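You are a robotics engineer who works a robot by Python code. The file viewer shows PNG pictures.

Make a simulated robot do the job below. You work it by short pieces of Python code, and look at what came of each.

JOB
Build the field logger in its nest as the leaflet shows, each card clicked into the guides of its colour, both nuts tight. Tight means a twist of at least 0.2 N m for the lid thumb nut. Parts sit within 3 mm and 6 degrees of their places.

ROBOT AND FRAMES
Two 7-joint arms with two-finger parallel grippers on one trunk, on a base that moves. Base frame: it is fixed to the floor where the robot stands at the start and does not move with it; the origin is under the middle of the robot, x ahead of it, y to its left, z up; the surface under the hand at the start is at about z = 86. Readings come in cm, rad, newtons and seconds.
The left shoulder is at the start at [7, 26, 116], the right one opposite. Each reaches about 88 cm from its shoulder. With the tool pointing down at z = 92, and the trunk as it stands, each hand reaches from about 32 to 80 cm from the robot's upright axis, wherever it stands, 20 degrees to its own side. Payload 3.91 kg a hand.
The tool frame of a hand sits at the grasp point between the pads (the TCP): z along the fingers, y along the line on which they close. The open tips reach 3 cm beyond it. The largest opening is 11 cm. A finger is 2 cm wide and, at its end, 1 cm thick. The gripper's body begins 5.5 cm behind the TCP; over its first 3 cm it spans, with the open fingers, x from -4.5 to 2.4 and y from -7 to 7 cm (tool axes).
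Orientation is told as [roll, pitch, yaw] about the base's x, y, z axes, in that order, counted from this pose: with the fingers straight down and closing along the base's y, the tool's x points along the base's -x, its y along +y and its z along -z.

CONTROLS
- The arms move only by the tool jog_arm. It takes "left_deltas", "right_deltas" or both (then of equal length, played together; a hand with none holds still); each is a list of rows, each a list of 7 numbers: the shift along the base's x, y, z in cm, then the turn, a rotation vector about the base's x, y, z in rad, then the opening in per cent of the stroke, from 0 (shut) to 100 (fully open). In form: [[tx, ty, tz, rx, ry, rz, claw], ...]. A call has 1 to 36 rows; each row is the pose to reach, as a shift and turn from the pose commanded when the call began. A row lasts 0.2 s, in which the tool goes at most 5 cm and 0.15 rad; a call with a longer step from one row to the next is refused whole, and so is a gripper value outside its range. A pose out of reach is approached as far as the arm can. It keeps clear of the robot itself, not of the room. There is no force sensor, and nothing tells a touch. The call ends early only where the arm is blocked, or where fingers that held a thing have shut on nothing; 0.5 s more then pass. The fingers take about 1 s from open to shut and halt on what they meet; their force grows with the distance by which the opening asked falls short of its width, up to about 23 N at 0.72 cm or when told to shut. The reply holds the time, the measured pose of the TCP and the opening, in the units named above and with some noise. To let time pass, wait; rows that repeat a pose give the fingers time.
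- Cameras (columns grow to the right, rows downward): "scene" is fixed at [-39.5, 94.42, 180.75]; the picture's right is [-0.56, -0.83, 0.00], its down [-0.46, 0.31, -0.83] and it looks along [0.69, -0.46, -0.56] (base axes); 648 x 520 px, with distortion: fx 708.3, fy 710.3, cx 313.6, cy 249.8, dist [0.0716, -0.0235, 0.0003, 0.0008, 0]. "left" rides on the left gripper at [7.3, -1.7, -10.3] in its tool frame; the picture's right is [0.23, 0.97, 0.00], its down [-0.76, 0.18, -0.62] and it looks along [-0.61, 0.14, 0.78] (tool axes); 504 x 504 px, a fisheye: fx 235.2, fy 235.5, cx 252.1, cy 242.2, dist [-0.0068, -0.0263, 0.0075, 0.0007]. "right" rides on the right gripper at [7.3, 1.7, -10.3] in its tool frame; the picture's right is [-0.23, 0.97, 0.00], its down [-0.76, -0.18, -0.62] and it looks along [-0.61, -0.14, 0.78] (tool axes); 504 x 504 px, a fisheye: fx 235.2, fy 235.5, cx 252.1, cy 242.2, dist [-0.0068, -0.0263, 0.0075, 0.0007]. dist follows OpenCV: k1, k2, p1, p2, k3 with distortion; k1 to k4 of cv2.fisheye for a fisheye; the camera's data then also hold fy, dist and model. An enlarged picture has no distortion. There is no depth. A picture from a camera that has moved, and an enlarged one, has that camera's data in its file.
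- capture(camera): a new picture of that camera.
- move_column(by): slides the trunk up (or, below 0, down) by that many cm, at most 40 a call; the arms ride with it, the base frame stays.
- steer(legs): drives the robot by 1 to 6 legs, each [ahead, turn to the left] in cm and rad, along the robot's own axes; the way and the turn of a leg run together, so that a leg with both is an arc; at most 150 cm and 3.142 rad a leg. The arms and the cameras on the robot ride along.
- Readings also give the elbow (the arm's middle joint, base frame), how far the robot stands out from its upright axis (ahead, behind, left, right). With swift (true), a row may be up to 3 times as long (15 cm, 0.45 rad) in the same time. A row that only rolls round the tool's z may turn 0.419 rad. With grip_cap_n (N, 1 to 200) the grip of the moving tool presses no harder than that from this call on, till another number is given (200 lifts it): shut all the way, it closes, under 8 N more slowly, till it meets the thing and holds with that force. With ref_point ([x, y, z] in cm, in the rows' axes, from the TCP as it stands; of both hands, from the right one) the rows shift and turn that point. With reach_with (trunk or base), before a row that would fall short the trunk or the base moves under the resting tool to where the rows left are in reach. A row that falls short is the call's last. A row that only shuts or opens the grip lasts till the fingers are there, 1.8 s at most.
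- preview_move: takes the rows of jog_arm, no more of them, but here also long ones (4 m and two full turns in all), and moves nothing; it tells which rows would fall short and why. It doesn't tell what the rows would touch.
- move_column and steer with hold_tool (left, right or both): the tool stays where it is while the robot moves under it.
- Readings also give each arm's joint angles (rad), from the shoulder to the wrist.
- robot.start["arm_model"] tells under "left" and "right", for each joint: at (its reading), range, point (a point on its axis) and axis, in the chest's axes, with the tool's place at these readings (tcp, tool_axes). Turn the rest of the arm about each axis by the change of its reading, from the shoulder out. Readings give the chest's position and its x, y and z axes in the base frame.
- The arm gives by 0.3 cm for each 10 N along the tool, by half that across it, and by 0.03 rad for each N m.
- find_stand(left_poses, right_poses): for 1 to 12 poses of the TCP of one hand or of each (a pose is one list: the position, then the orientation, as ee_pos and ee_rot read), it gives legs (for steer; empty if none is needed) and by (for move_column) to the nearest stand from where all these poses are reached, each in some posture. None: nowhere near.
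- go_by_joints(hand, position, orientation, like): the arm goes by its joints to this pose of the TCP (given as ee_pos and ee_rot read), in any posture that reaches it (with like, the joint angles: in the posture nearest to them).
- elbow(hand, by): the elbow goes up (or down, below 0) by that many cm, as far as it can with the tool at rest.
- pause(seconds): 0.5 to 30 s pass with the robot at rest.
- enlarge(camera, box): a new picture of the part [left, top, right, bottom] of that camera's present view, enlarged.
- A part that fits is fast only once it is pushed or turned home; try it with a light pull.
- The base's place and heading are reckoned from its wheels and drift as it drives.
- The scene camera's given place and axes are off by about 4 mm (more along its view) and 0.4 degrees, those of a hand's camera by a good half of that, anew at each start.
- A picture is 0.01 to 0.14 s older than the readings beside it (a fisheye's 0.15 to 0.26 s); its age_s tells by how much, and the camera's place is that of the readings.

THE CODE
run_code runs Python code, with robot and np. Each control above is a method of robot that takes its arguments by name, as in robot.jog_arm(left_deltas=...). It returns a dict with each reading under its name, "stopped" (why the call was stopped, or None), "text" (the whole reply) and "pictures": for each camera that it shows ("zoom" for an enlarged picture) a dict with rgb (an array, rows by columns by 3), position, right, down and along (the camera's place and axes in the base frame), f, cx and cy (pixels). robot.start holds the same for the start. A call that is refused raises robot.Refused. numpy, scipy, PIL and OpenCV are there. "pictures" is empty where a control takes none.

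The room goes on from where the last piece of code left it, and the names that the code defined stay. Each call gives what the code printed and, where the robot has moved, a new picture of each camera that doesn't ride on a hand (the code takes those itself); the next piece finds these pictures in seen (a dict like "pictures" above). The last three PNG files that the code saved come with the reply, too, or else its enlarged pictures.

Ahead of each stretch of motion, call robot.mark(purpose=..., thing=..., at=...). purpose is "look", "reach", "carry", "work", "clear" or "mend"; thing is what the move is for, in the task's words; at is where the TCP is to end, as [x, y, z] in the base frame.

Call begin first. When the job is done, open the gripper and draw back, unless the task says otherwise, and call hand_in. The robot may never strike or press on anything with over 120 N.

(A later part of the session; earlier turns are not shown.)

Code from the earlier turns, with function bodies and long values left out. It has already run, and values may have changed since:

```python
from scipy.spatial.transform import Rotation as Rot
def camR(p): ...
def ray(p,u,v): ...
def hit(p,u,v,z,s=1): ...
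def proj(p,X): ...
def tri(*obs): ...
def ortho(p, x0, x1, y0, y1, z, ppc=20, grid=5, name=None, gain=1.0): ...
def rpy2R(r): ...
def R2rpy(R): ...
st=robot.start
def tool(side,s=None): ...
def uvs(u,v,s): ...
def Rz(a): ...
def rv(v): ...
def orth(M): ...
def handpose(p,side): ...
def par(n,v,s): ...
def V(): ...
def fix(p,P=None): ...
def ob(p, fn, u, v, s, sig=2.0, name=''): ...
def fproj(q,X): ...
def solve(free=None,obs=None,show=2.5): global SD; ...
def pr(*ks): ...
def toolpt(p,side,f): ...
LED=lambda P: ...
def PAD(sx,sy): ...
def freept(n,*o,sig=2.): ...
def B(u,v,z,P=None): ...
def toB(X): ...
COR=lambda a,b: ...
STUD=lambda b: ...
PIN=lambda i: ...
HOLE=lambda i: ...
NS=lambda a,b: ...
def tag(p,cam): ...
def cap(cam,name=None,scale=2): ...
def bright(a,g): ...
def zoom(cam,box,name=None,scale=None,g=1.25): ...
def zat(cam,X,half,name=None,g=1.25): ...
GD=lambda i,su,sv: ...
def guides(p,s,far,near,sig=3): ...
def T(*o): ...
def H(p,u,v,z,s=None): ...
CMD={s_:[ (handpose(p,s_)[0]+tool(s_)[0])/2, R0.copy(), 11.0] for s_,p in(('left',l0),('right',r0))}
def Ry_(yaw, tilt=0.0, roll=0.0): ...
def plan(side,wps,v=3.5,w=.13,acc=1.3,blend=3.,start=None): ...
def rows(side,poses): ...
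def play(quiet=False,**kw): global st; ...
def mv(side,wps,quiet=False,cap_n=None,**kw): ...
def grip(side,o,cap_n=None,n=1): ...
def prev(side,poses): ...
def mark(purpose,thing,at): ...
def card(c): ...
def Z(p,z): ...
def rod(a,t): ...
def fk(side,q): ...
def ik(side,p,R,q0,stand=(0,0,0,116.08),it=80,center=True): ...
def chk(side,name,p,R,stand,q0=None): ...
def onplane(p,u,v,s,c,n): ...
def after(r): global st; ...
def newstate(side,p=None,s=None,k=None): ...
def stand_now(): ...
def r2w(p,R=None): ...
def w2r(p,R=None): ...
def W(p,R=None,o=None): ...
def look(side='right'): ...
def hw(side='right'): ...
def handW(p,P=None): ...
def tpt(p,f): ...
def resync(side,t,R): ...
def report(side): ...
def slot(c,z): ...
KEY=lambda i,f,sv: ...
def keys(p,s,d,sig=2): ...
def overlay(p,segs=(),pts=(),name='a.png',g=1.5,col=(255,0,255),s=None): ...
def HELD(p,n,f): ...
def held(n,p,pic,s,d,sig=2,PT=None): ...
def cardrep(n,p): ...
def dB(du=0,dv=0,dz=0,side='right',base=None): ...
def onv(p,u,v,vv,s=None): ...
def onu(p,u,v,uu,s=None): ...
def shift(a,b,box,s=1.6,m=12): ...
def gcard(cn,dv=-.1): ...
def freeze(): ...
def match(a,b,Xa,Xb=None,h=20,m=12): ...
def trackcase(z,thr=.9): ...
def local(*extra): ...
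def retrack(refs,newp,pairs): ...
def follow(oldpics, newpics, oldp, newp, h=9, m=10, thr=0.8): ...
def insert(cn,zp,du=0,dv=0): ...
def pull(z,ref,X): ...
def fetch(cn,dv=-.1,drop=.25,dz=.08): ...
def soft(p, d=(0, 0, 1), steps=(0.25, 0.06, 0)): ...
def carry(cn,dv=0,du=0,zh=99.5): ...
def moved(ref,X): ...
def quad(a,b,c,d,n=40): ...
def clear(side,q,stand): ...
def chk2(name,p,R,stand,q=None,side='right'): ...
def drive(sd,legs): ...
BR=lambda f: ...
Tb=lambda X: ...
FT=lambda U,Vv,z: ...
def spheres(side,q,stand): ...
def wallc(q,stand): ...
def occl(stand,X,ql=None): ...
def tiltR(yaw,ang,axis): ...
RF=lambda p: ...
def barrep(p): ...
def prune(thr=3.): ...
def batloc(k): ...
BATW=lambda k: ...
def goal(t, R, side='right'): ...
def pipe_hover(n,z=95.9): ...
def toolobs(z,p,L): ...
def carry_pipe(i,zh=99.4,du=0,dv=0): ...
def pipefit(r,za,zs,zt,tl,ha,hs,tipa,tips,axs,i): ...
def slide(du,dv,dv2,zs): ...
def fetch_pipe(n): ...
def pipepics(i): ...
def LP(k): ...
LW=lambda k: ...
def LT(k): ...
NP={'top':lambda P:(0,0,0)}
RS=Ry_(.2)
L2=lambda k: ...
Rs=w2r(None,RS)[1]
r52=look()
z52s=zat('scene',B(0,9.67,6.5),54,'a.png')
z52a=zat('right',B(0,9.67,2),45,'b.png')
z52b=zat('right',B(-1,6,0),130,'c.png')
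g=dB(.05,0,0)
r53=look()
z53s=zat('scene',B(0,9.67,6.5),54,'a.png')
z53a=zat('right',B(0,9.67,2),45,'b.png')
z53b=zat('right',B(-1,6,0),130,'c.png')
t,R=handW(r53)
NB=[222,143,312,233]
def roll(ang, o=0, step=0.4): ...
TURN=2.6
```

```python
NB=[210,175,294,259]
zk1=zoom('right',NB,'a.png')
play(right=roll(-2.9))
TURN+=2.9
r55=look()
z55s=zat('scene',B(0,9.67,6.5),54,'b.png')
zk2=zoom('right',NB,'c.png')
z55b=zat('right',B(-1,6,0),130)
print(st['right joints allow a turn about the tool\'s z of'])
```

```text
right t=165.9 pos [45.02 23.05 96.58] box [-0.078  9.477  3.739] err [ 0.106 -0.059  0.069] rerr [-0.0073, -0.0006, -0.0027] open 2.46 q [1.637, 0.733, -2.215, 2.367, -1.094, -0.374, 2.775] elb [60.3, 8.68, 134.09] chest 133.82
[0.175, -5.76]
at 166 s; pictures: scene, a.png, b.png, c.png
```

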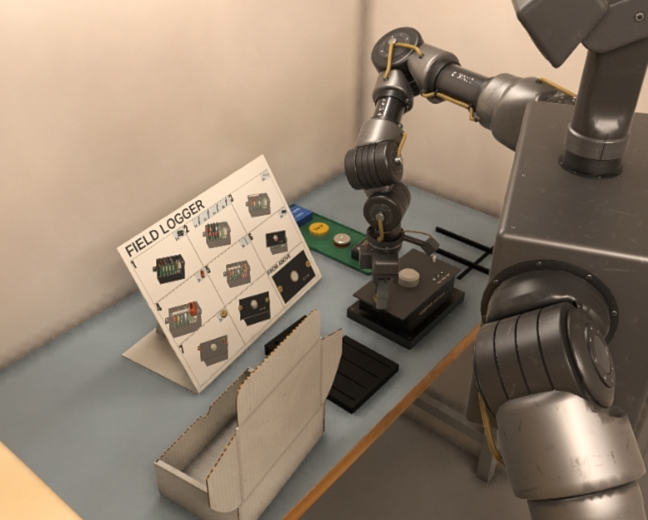

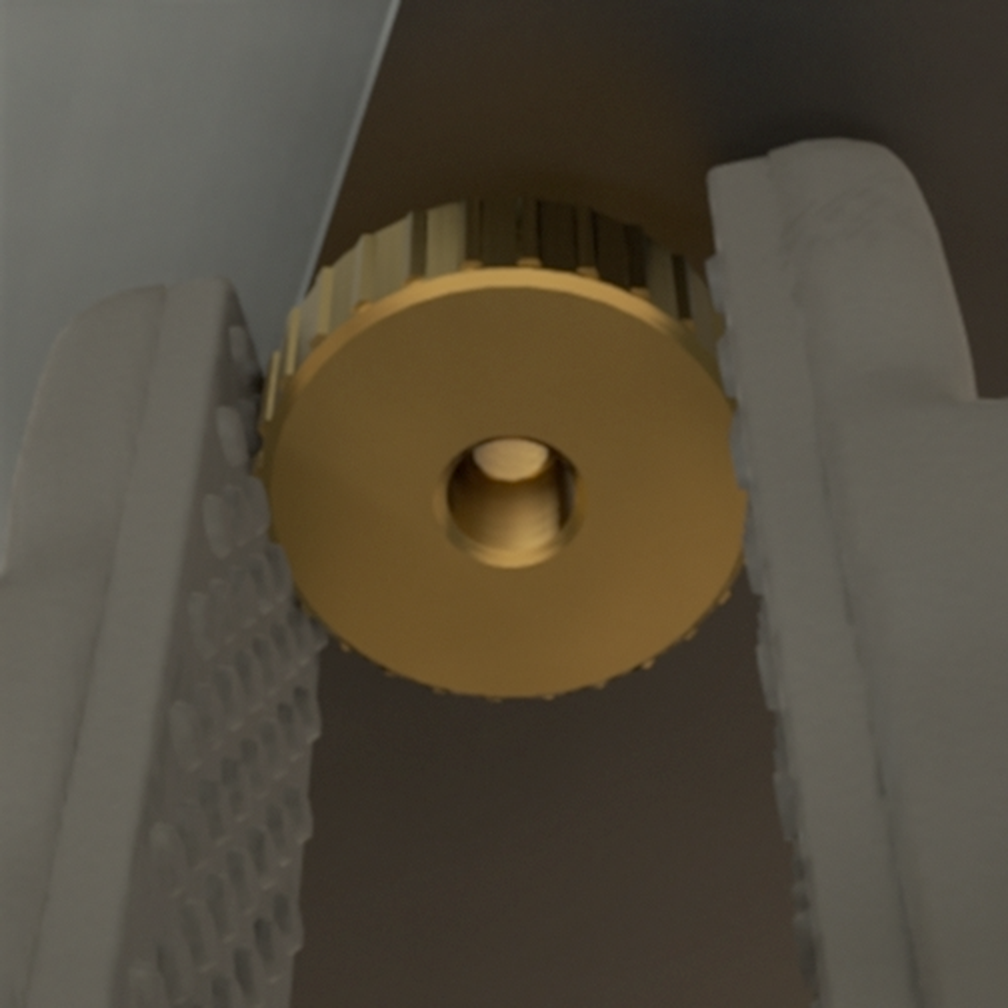

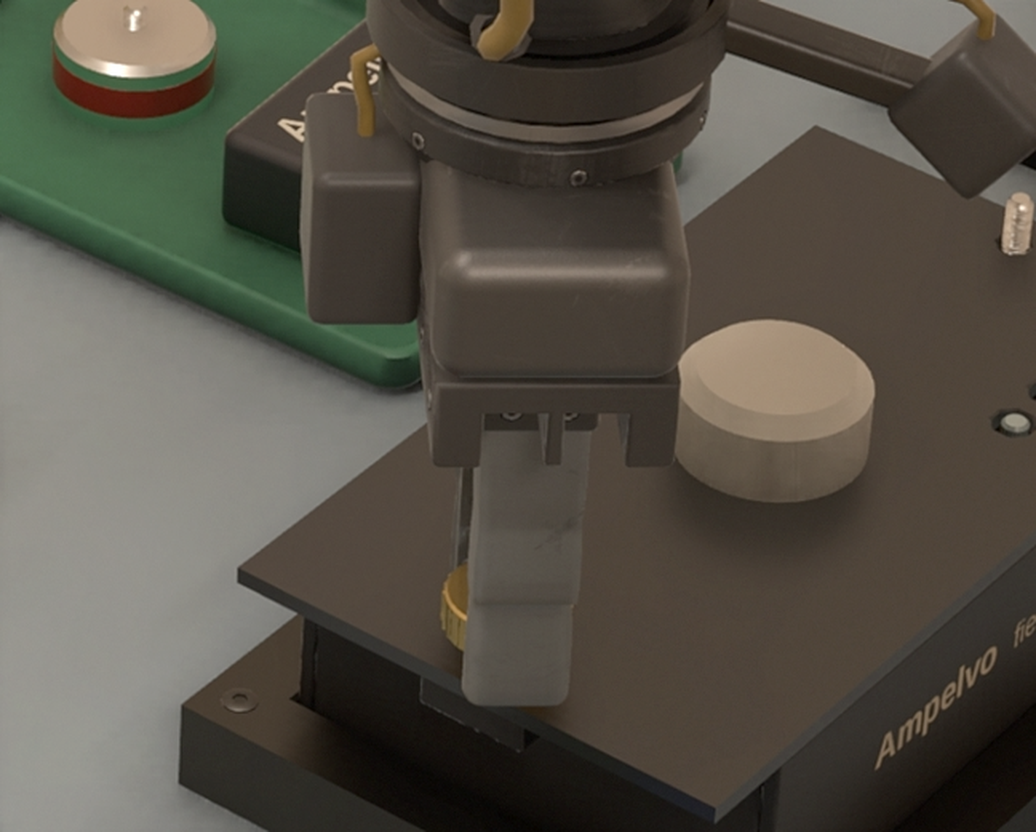

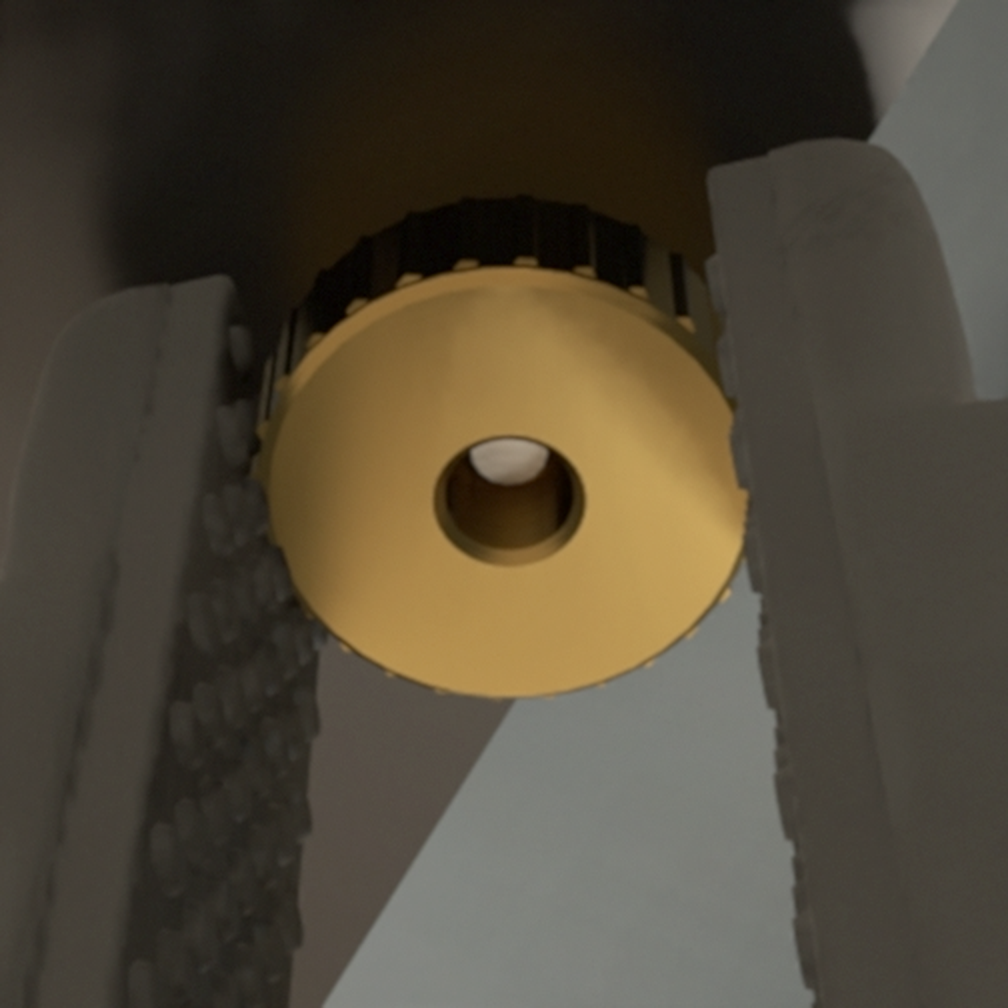

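```python
def roll2(start,ang,o,dz=0,step=.41):
    n=int(np.ceil(abs(ang)/step+.8)); w=np.ones(n)
    if n>2: w[0]=.7; w[-1]=.5
    a=np.cumsum(w)/w.sum()
    return [(start[0]+[0,0,dz*x],Rz(x*ang)@start[1],o) for x in a]
def regrip(back,dz=.05):
    c=CMD['right']; p=[(c[0].copy(),c[1],3.6)]; p+=roll2(p[-1],back,3.6,dz); p+=[(p[-1][0],p[-1][1],0)]; return p
play(right=regrip(5.55))
r56=look(); zk3=zoom('right',NB,'a.png'); z56s=zat('scene',B(0,9.67,6.5),54,'b.png')
play(right=roll2(CMD['right'],-5.55,0,-.09)); TURN+=5.55
r57=look(); zk4=zoom('right',NB,'c.png')
```

```text
right t=170.5 pos [45.05 23.09 96.59] box [-0.038  9.507  3.749] err [ 0.136 -0.019  0.029] rerr [-0.0073, 0.002, 0.0024] open 2.49 q [1.574, 0.761, -2.117, 2.365, -1.171, -0.372, -2.78] elb [60.23, 8.0, 132.62] chest 133.97
right t=174.5 pos [45.02 22.99 96.69] box [-0.095  9.419  3.849] err [ 0.106 -0.119  0.219] rerr [-0.0048, 0.0013, 0.0032] open 2.49 q [1.623, 0.742, -2.199, 2.365, -1.105, -0.377, 2.766] elb [60.31, 8.4, 133.66] chest 133.93
at 175 s; pictures: scene, a.png, b.png, c.png
```

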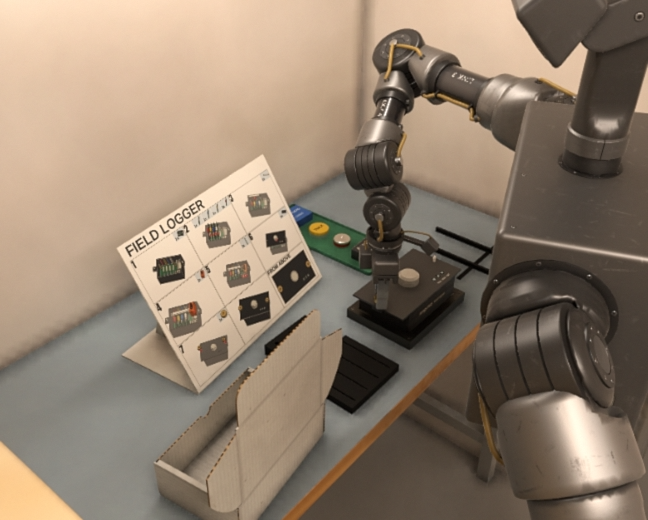

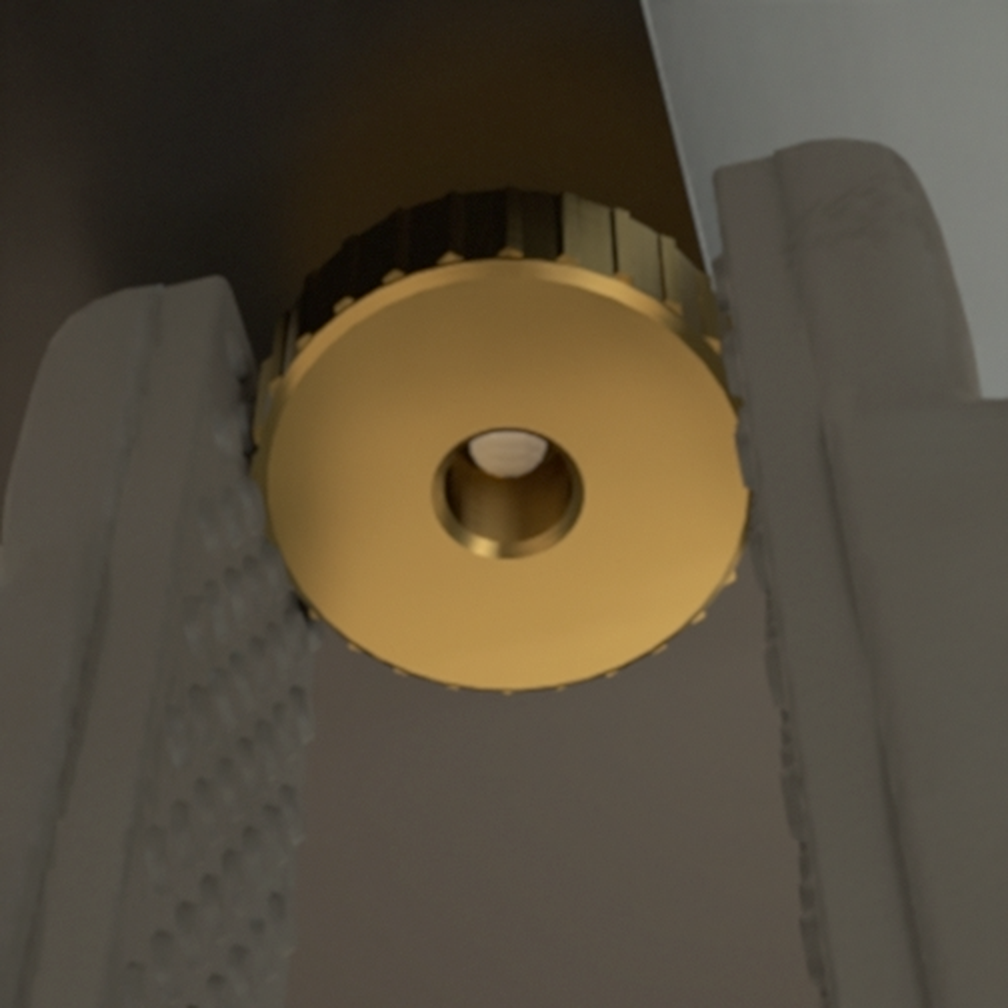

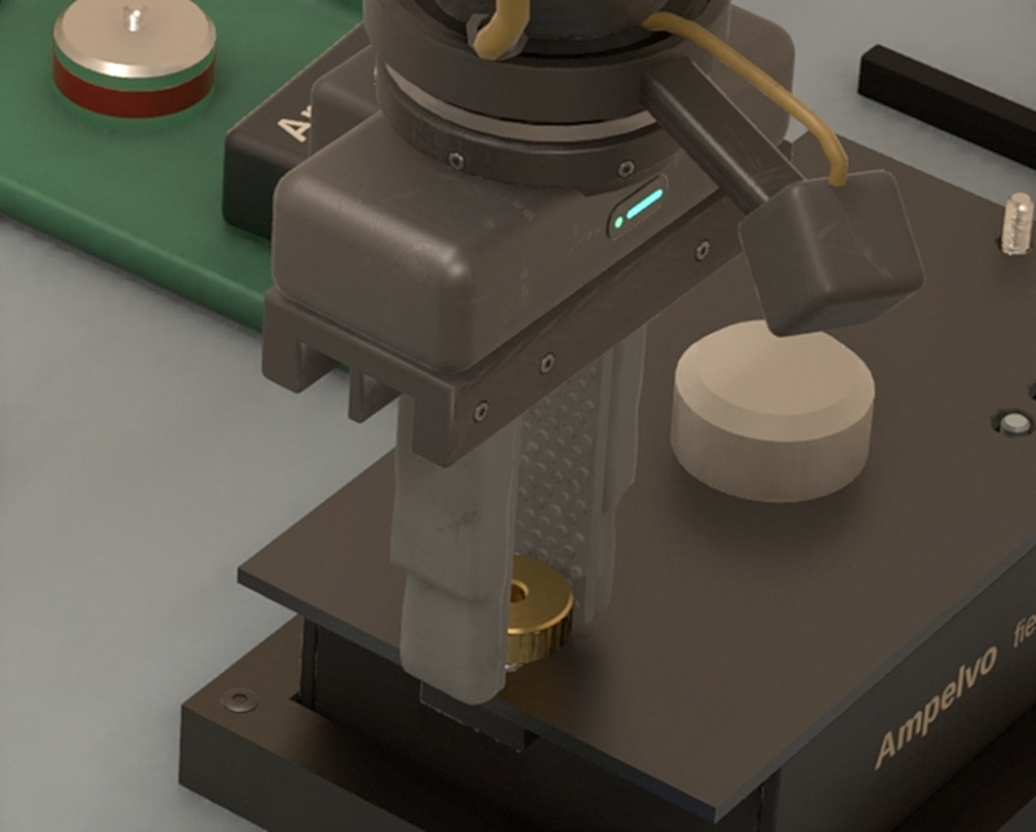

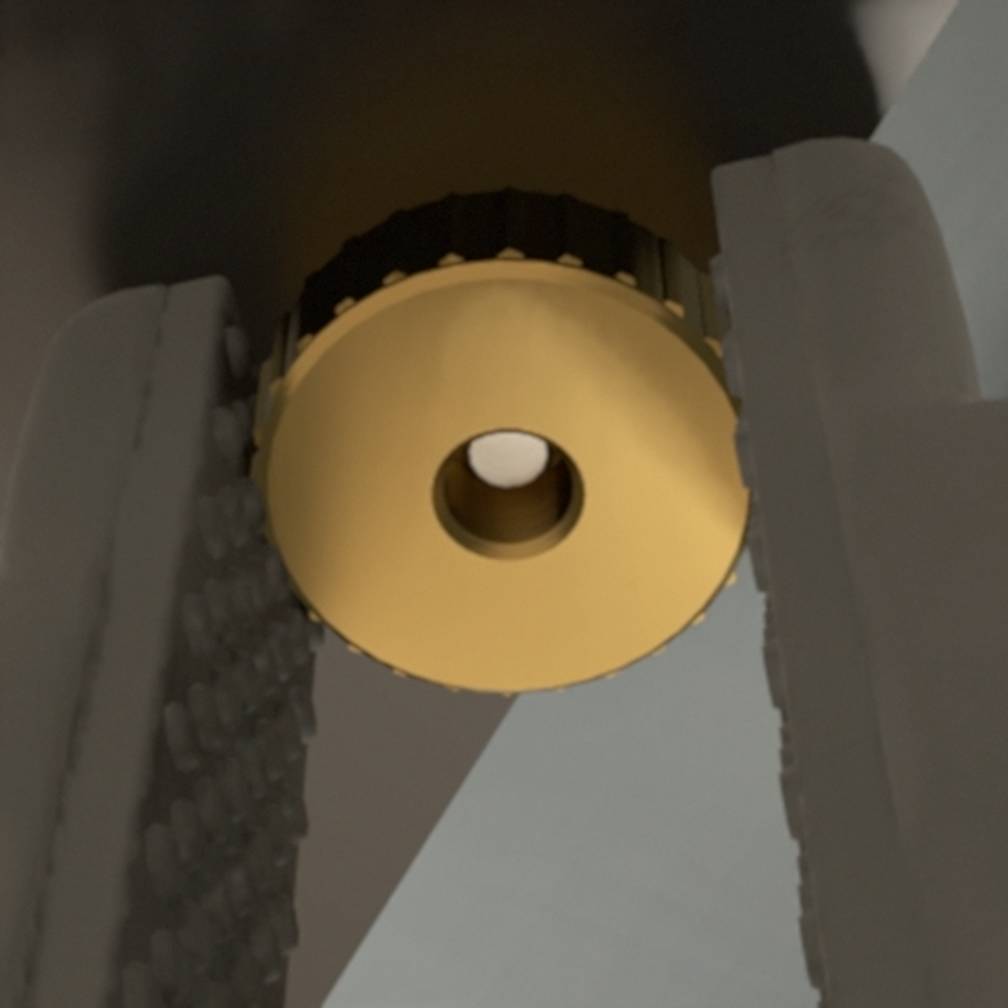

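```python
play(right=regrip(5.55,.02))
r58=look(); zk5=zoom('right',NB,'a.png'); z58s=zat('scene',B(0,9.67,6.5),54,'b.png')
play(right=roll2(CMD['right'],-5.55,0,-.09)); TURN+=5.55
r59=look(); zk6=zoom('right',NB,'c.png')
```

```text
right t=179.1 pos [45.04 23.01 96.83] box [-0.07   9.433  3.989] err [ 0.126 -0.099  0.339] rerr [-0.0061, 0.0013, 0.0044] open 2.48 q [1.571, 0.766, -2.105, 2.368, -1.182, -0.368, -2.779] elb [60.14, 7.27, 132.45] chest 133.92
right t=182.7 pos [45.08 23.08 96.71] box [-0.012  9.489  3.869] err [ 0.166 -0.029  0.309] rerr [-0.0051, -0.0009, 0.0042] open 2.45 q [1.63, 0.738, -2.206, 2.368, -1.101, -0.377, 2.77] elb [60.2, 8.73, 133.88] chest 133.88
at 183 s; pictures: scene, a.png, b.png, c.png
```

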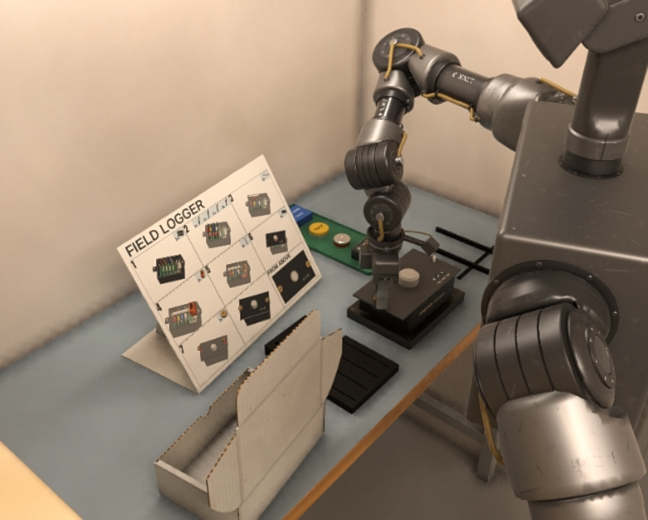

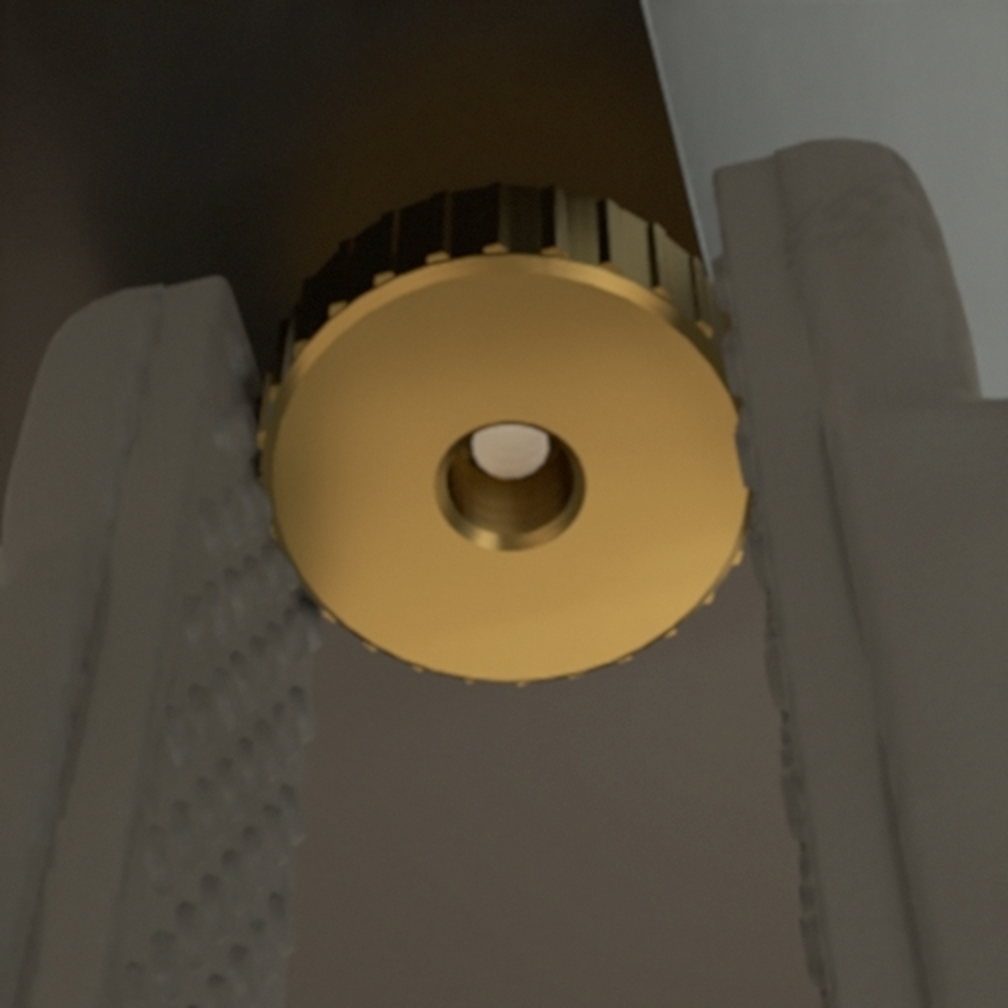

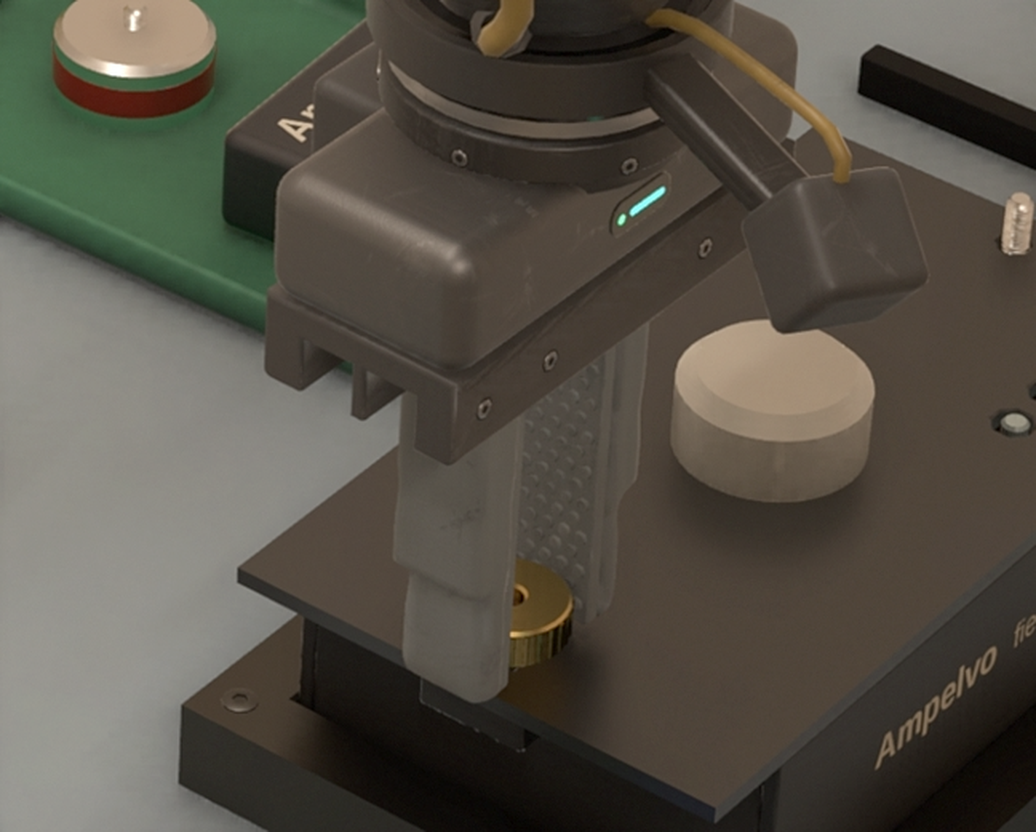

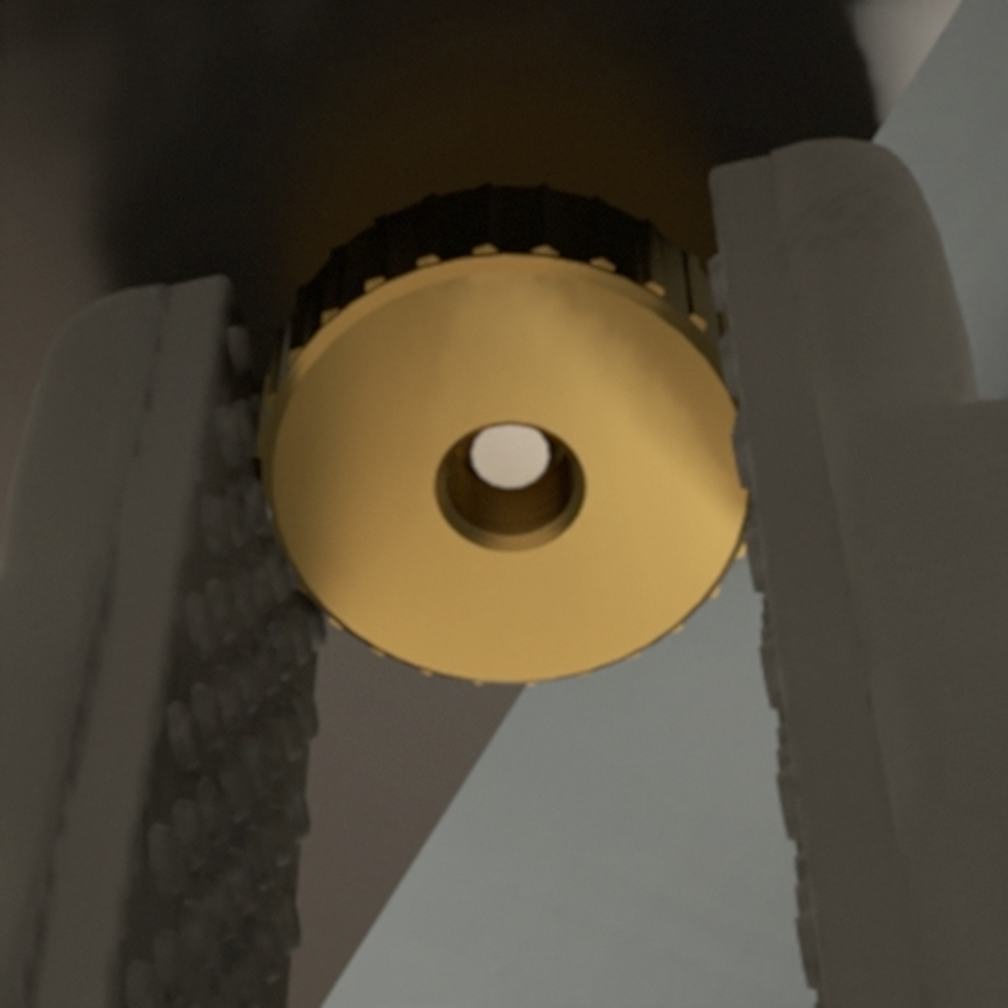

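```python
play(right=regrip(5.55,-.12))
r60=look(); zk7=zoom('right',NB,'a.png'); z60s=zat('scene',B(0,9.67,6.5),54)
play(right=roll2(CMD['right'],-3.9,0,-.06)); TURN+=3.9
r61=look(); zk8=zoom('right',NB,'b.png'); z61s=zat('scene',B(0,9.67,6.5),54,'c.png')
```

```text
right t=187.3 pos [45.   22.99 96.42] box [-0.114  9.425  3.579] err [ 0.086 -0.119  0.139] rerr [-0.0015, 0.0035, 0.0084] open 2.45 q [1.567, 0.766, -2.112, 2.367, -1.173, -0.379, -2.787] elb [60.03, 7.49, 132.12] chest 133.84
right t=189.9 pos [45.22 22.97 96.22] box [0.092 9.343 3.379] err [ 0.306 -0.139 -0.001] rerr [0.0005, -0.0023, 0.0022] open 2.45 q [1.597, 0.749, -2.168, 2.361, -1.129, -0.386, 1.117] elb [60.16, 7.94, 132.84] chest 133.92
at 190 s; pictures: scene, a.png, b.png, c.png
```

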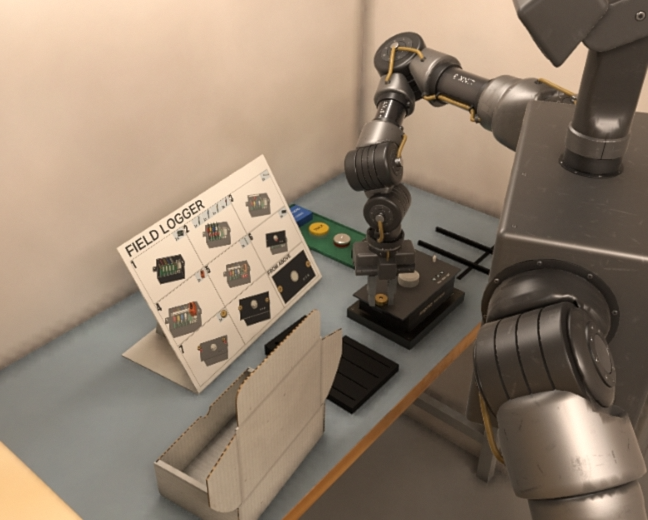

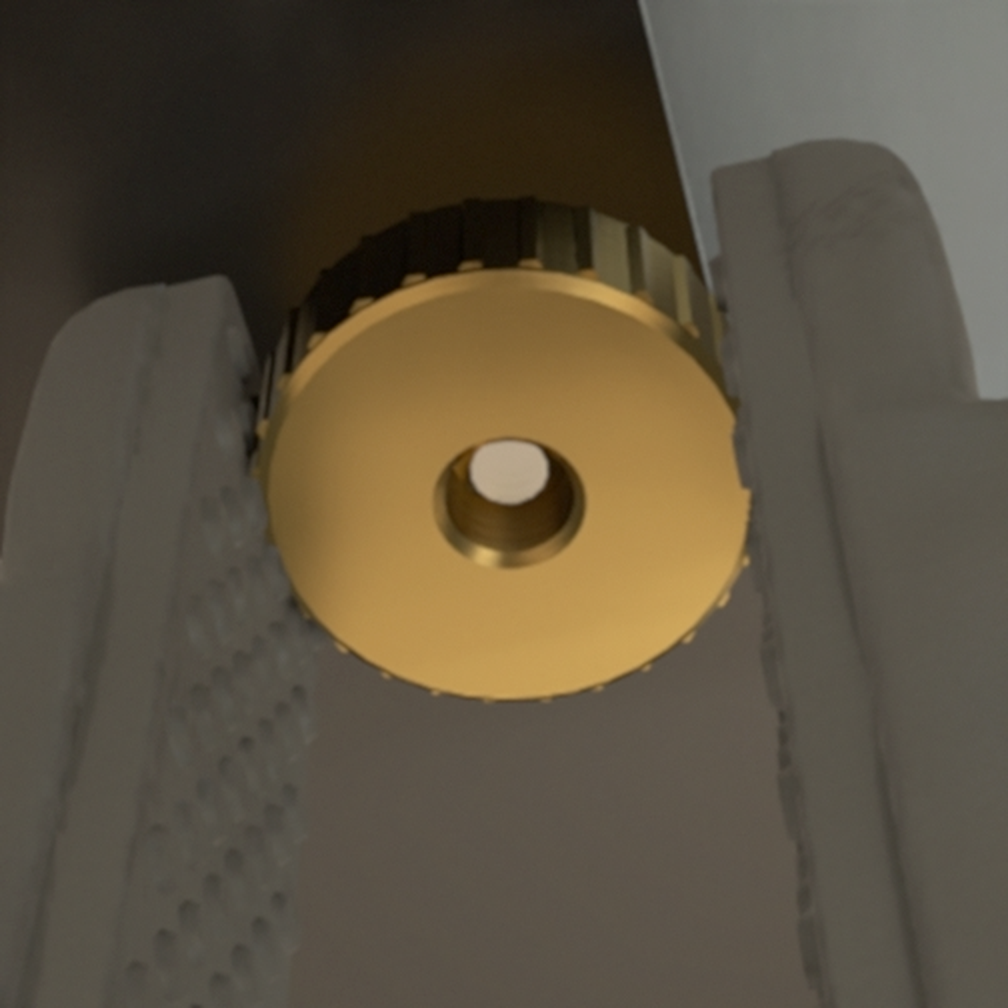

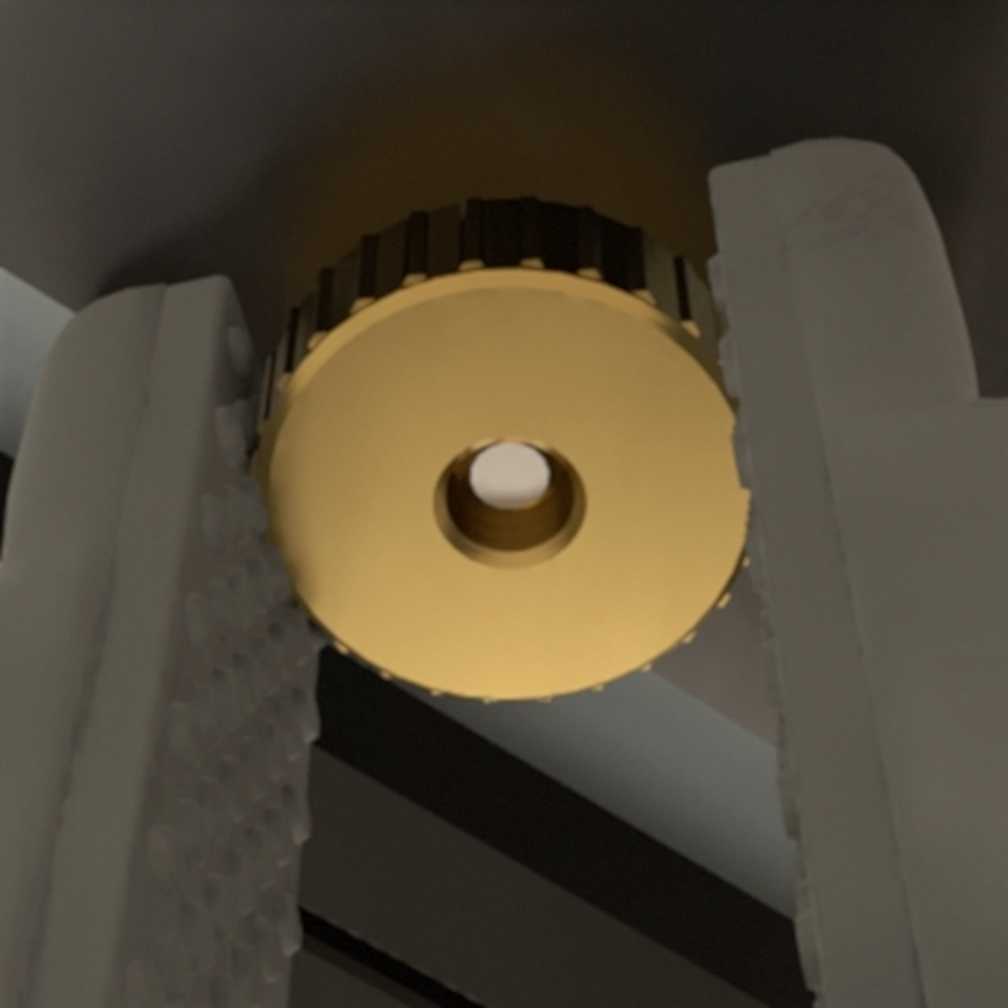

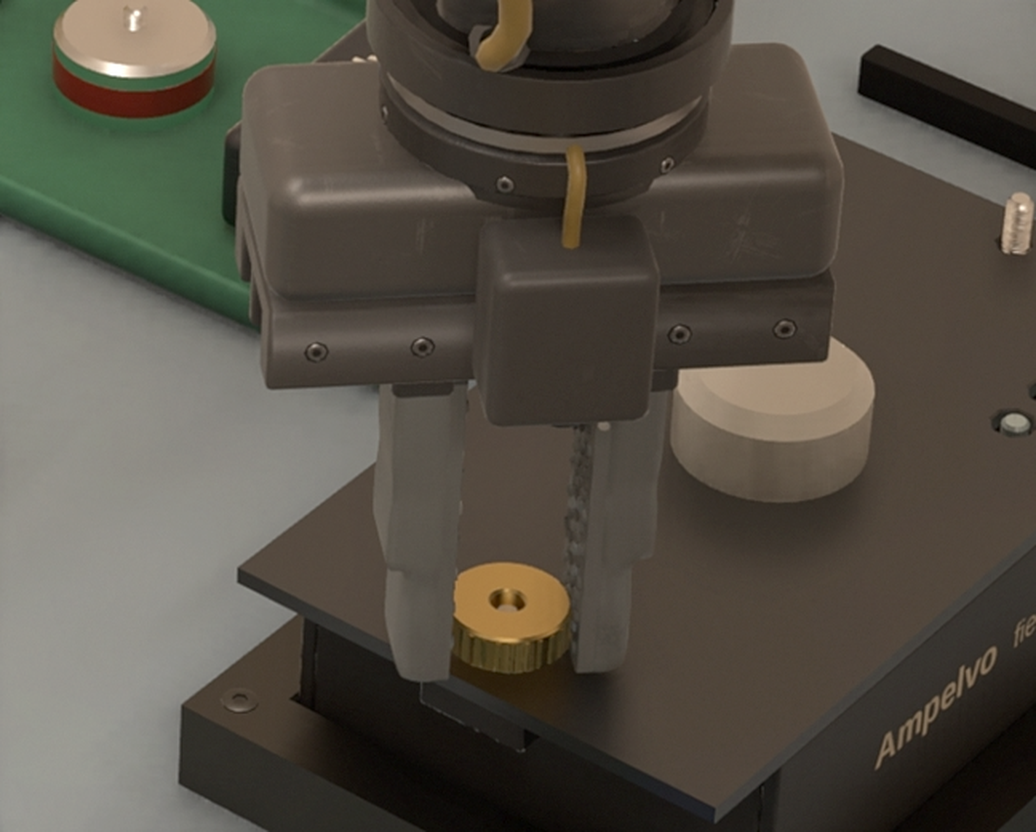

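```python
play(right=roll2(CMD['right'],-1.65,0,-.03)); TURN+=1.65
r62=look(); zk9=zoom('right',NB,'b.png'); z62s=zat('scene',B(0,9.67,6.5),54,'c.png'); print(TURN)
```

```text
right t=191.3 pos [45.19 22.97 96.2 ] box [0.063 9.352 3.359] err [ 0.276 -0.139  0.009] rerr [-0.006, 0.0032, 0.0012] open 2.45 q [1.616, 0.738, -2.196, 2.358, -1.107, -0.375, 2.765] elb [59.95, 8.53, 133.36] chest 133.91
22.15
at 191 s; pictures: scene, b.png, c.png
```

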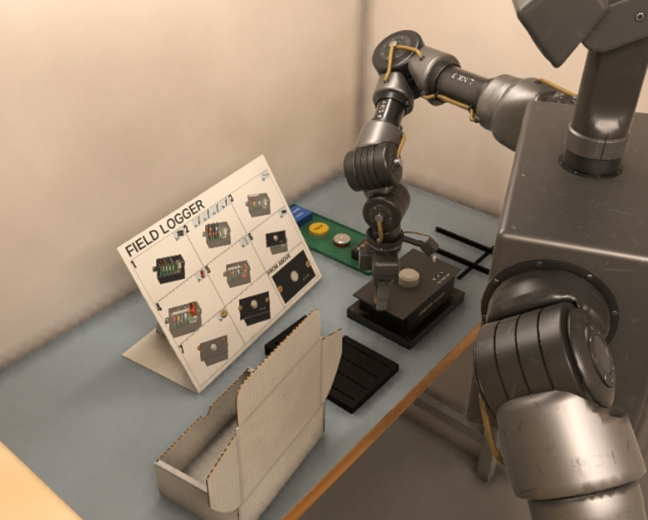

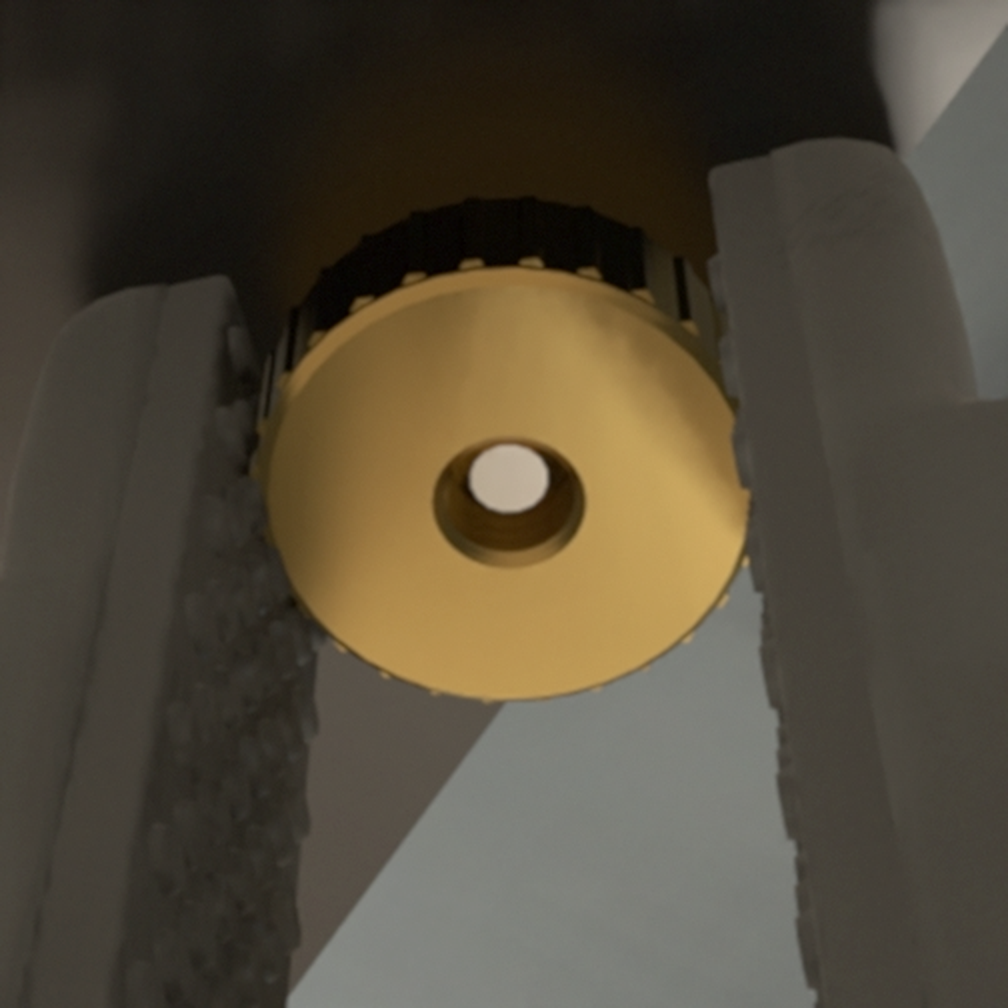

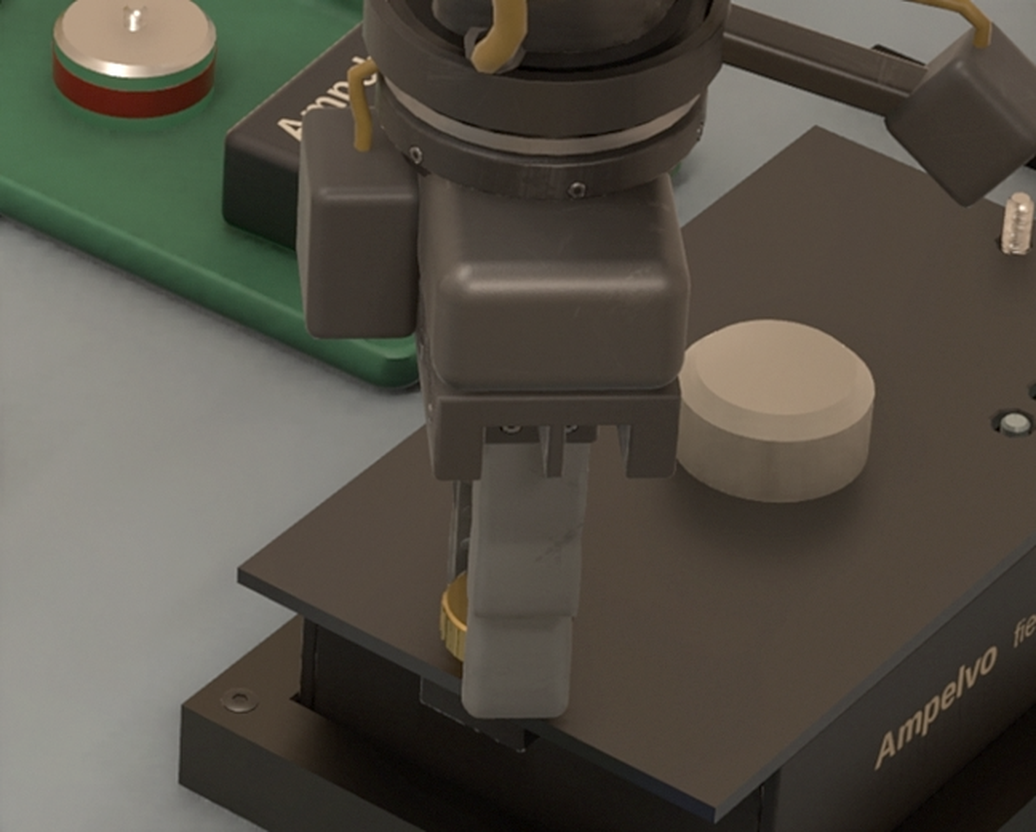

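```python
play(right=regrip(5.55,.03))
r63=look(); zk10=zoom('right',NB,'a.png'); z63s=zat('scene',B(0,9.67,6.5),54)
play(right=roll2(CMD['right'],-2.0,0,-.03)); TURN+=2.0
r64=look(); zk11=zoom('right',NB,'b.png'); z64s=zat('scene',B(0,9.67,6.5),54,'c.png')
```

```text
right t=195.9 pos [45.18 22.98 96.2 ] box [0.056 9.364 3.359] err [ 0.266 -0.129 -0.021] rerr [-0.0022, 0.0023, -0.0006] open 2.51 q [1.56, 0.766, -2.108, 2.361, -1.175, -0.38, -2.782] elb [60.18, 7.44, 132.26] chest 133.95
right t=197.5 pos [45.2  23.   96.17] box [0.081 9.378 3.329] err [ 0.286 -0.109 -0.021] rerr [0.0022, 0.0022, -0.0016] open 2.49 q [1.59, 0.754, -2.162, 2.36, -1.127, -0.387, -0.789] elb [60.0, 7.97, 132.78] chest 133.88
at 198 s; pictures: scene, a.png, b.png, c.png
```

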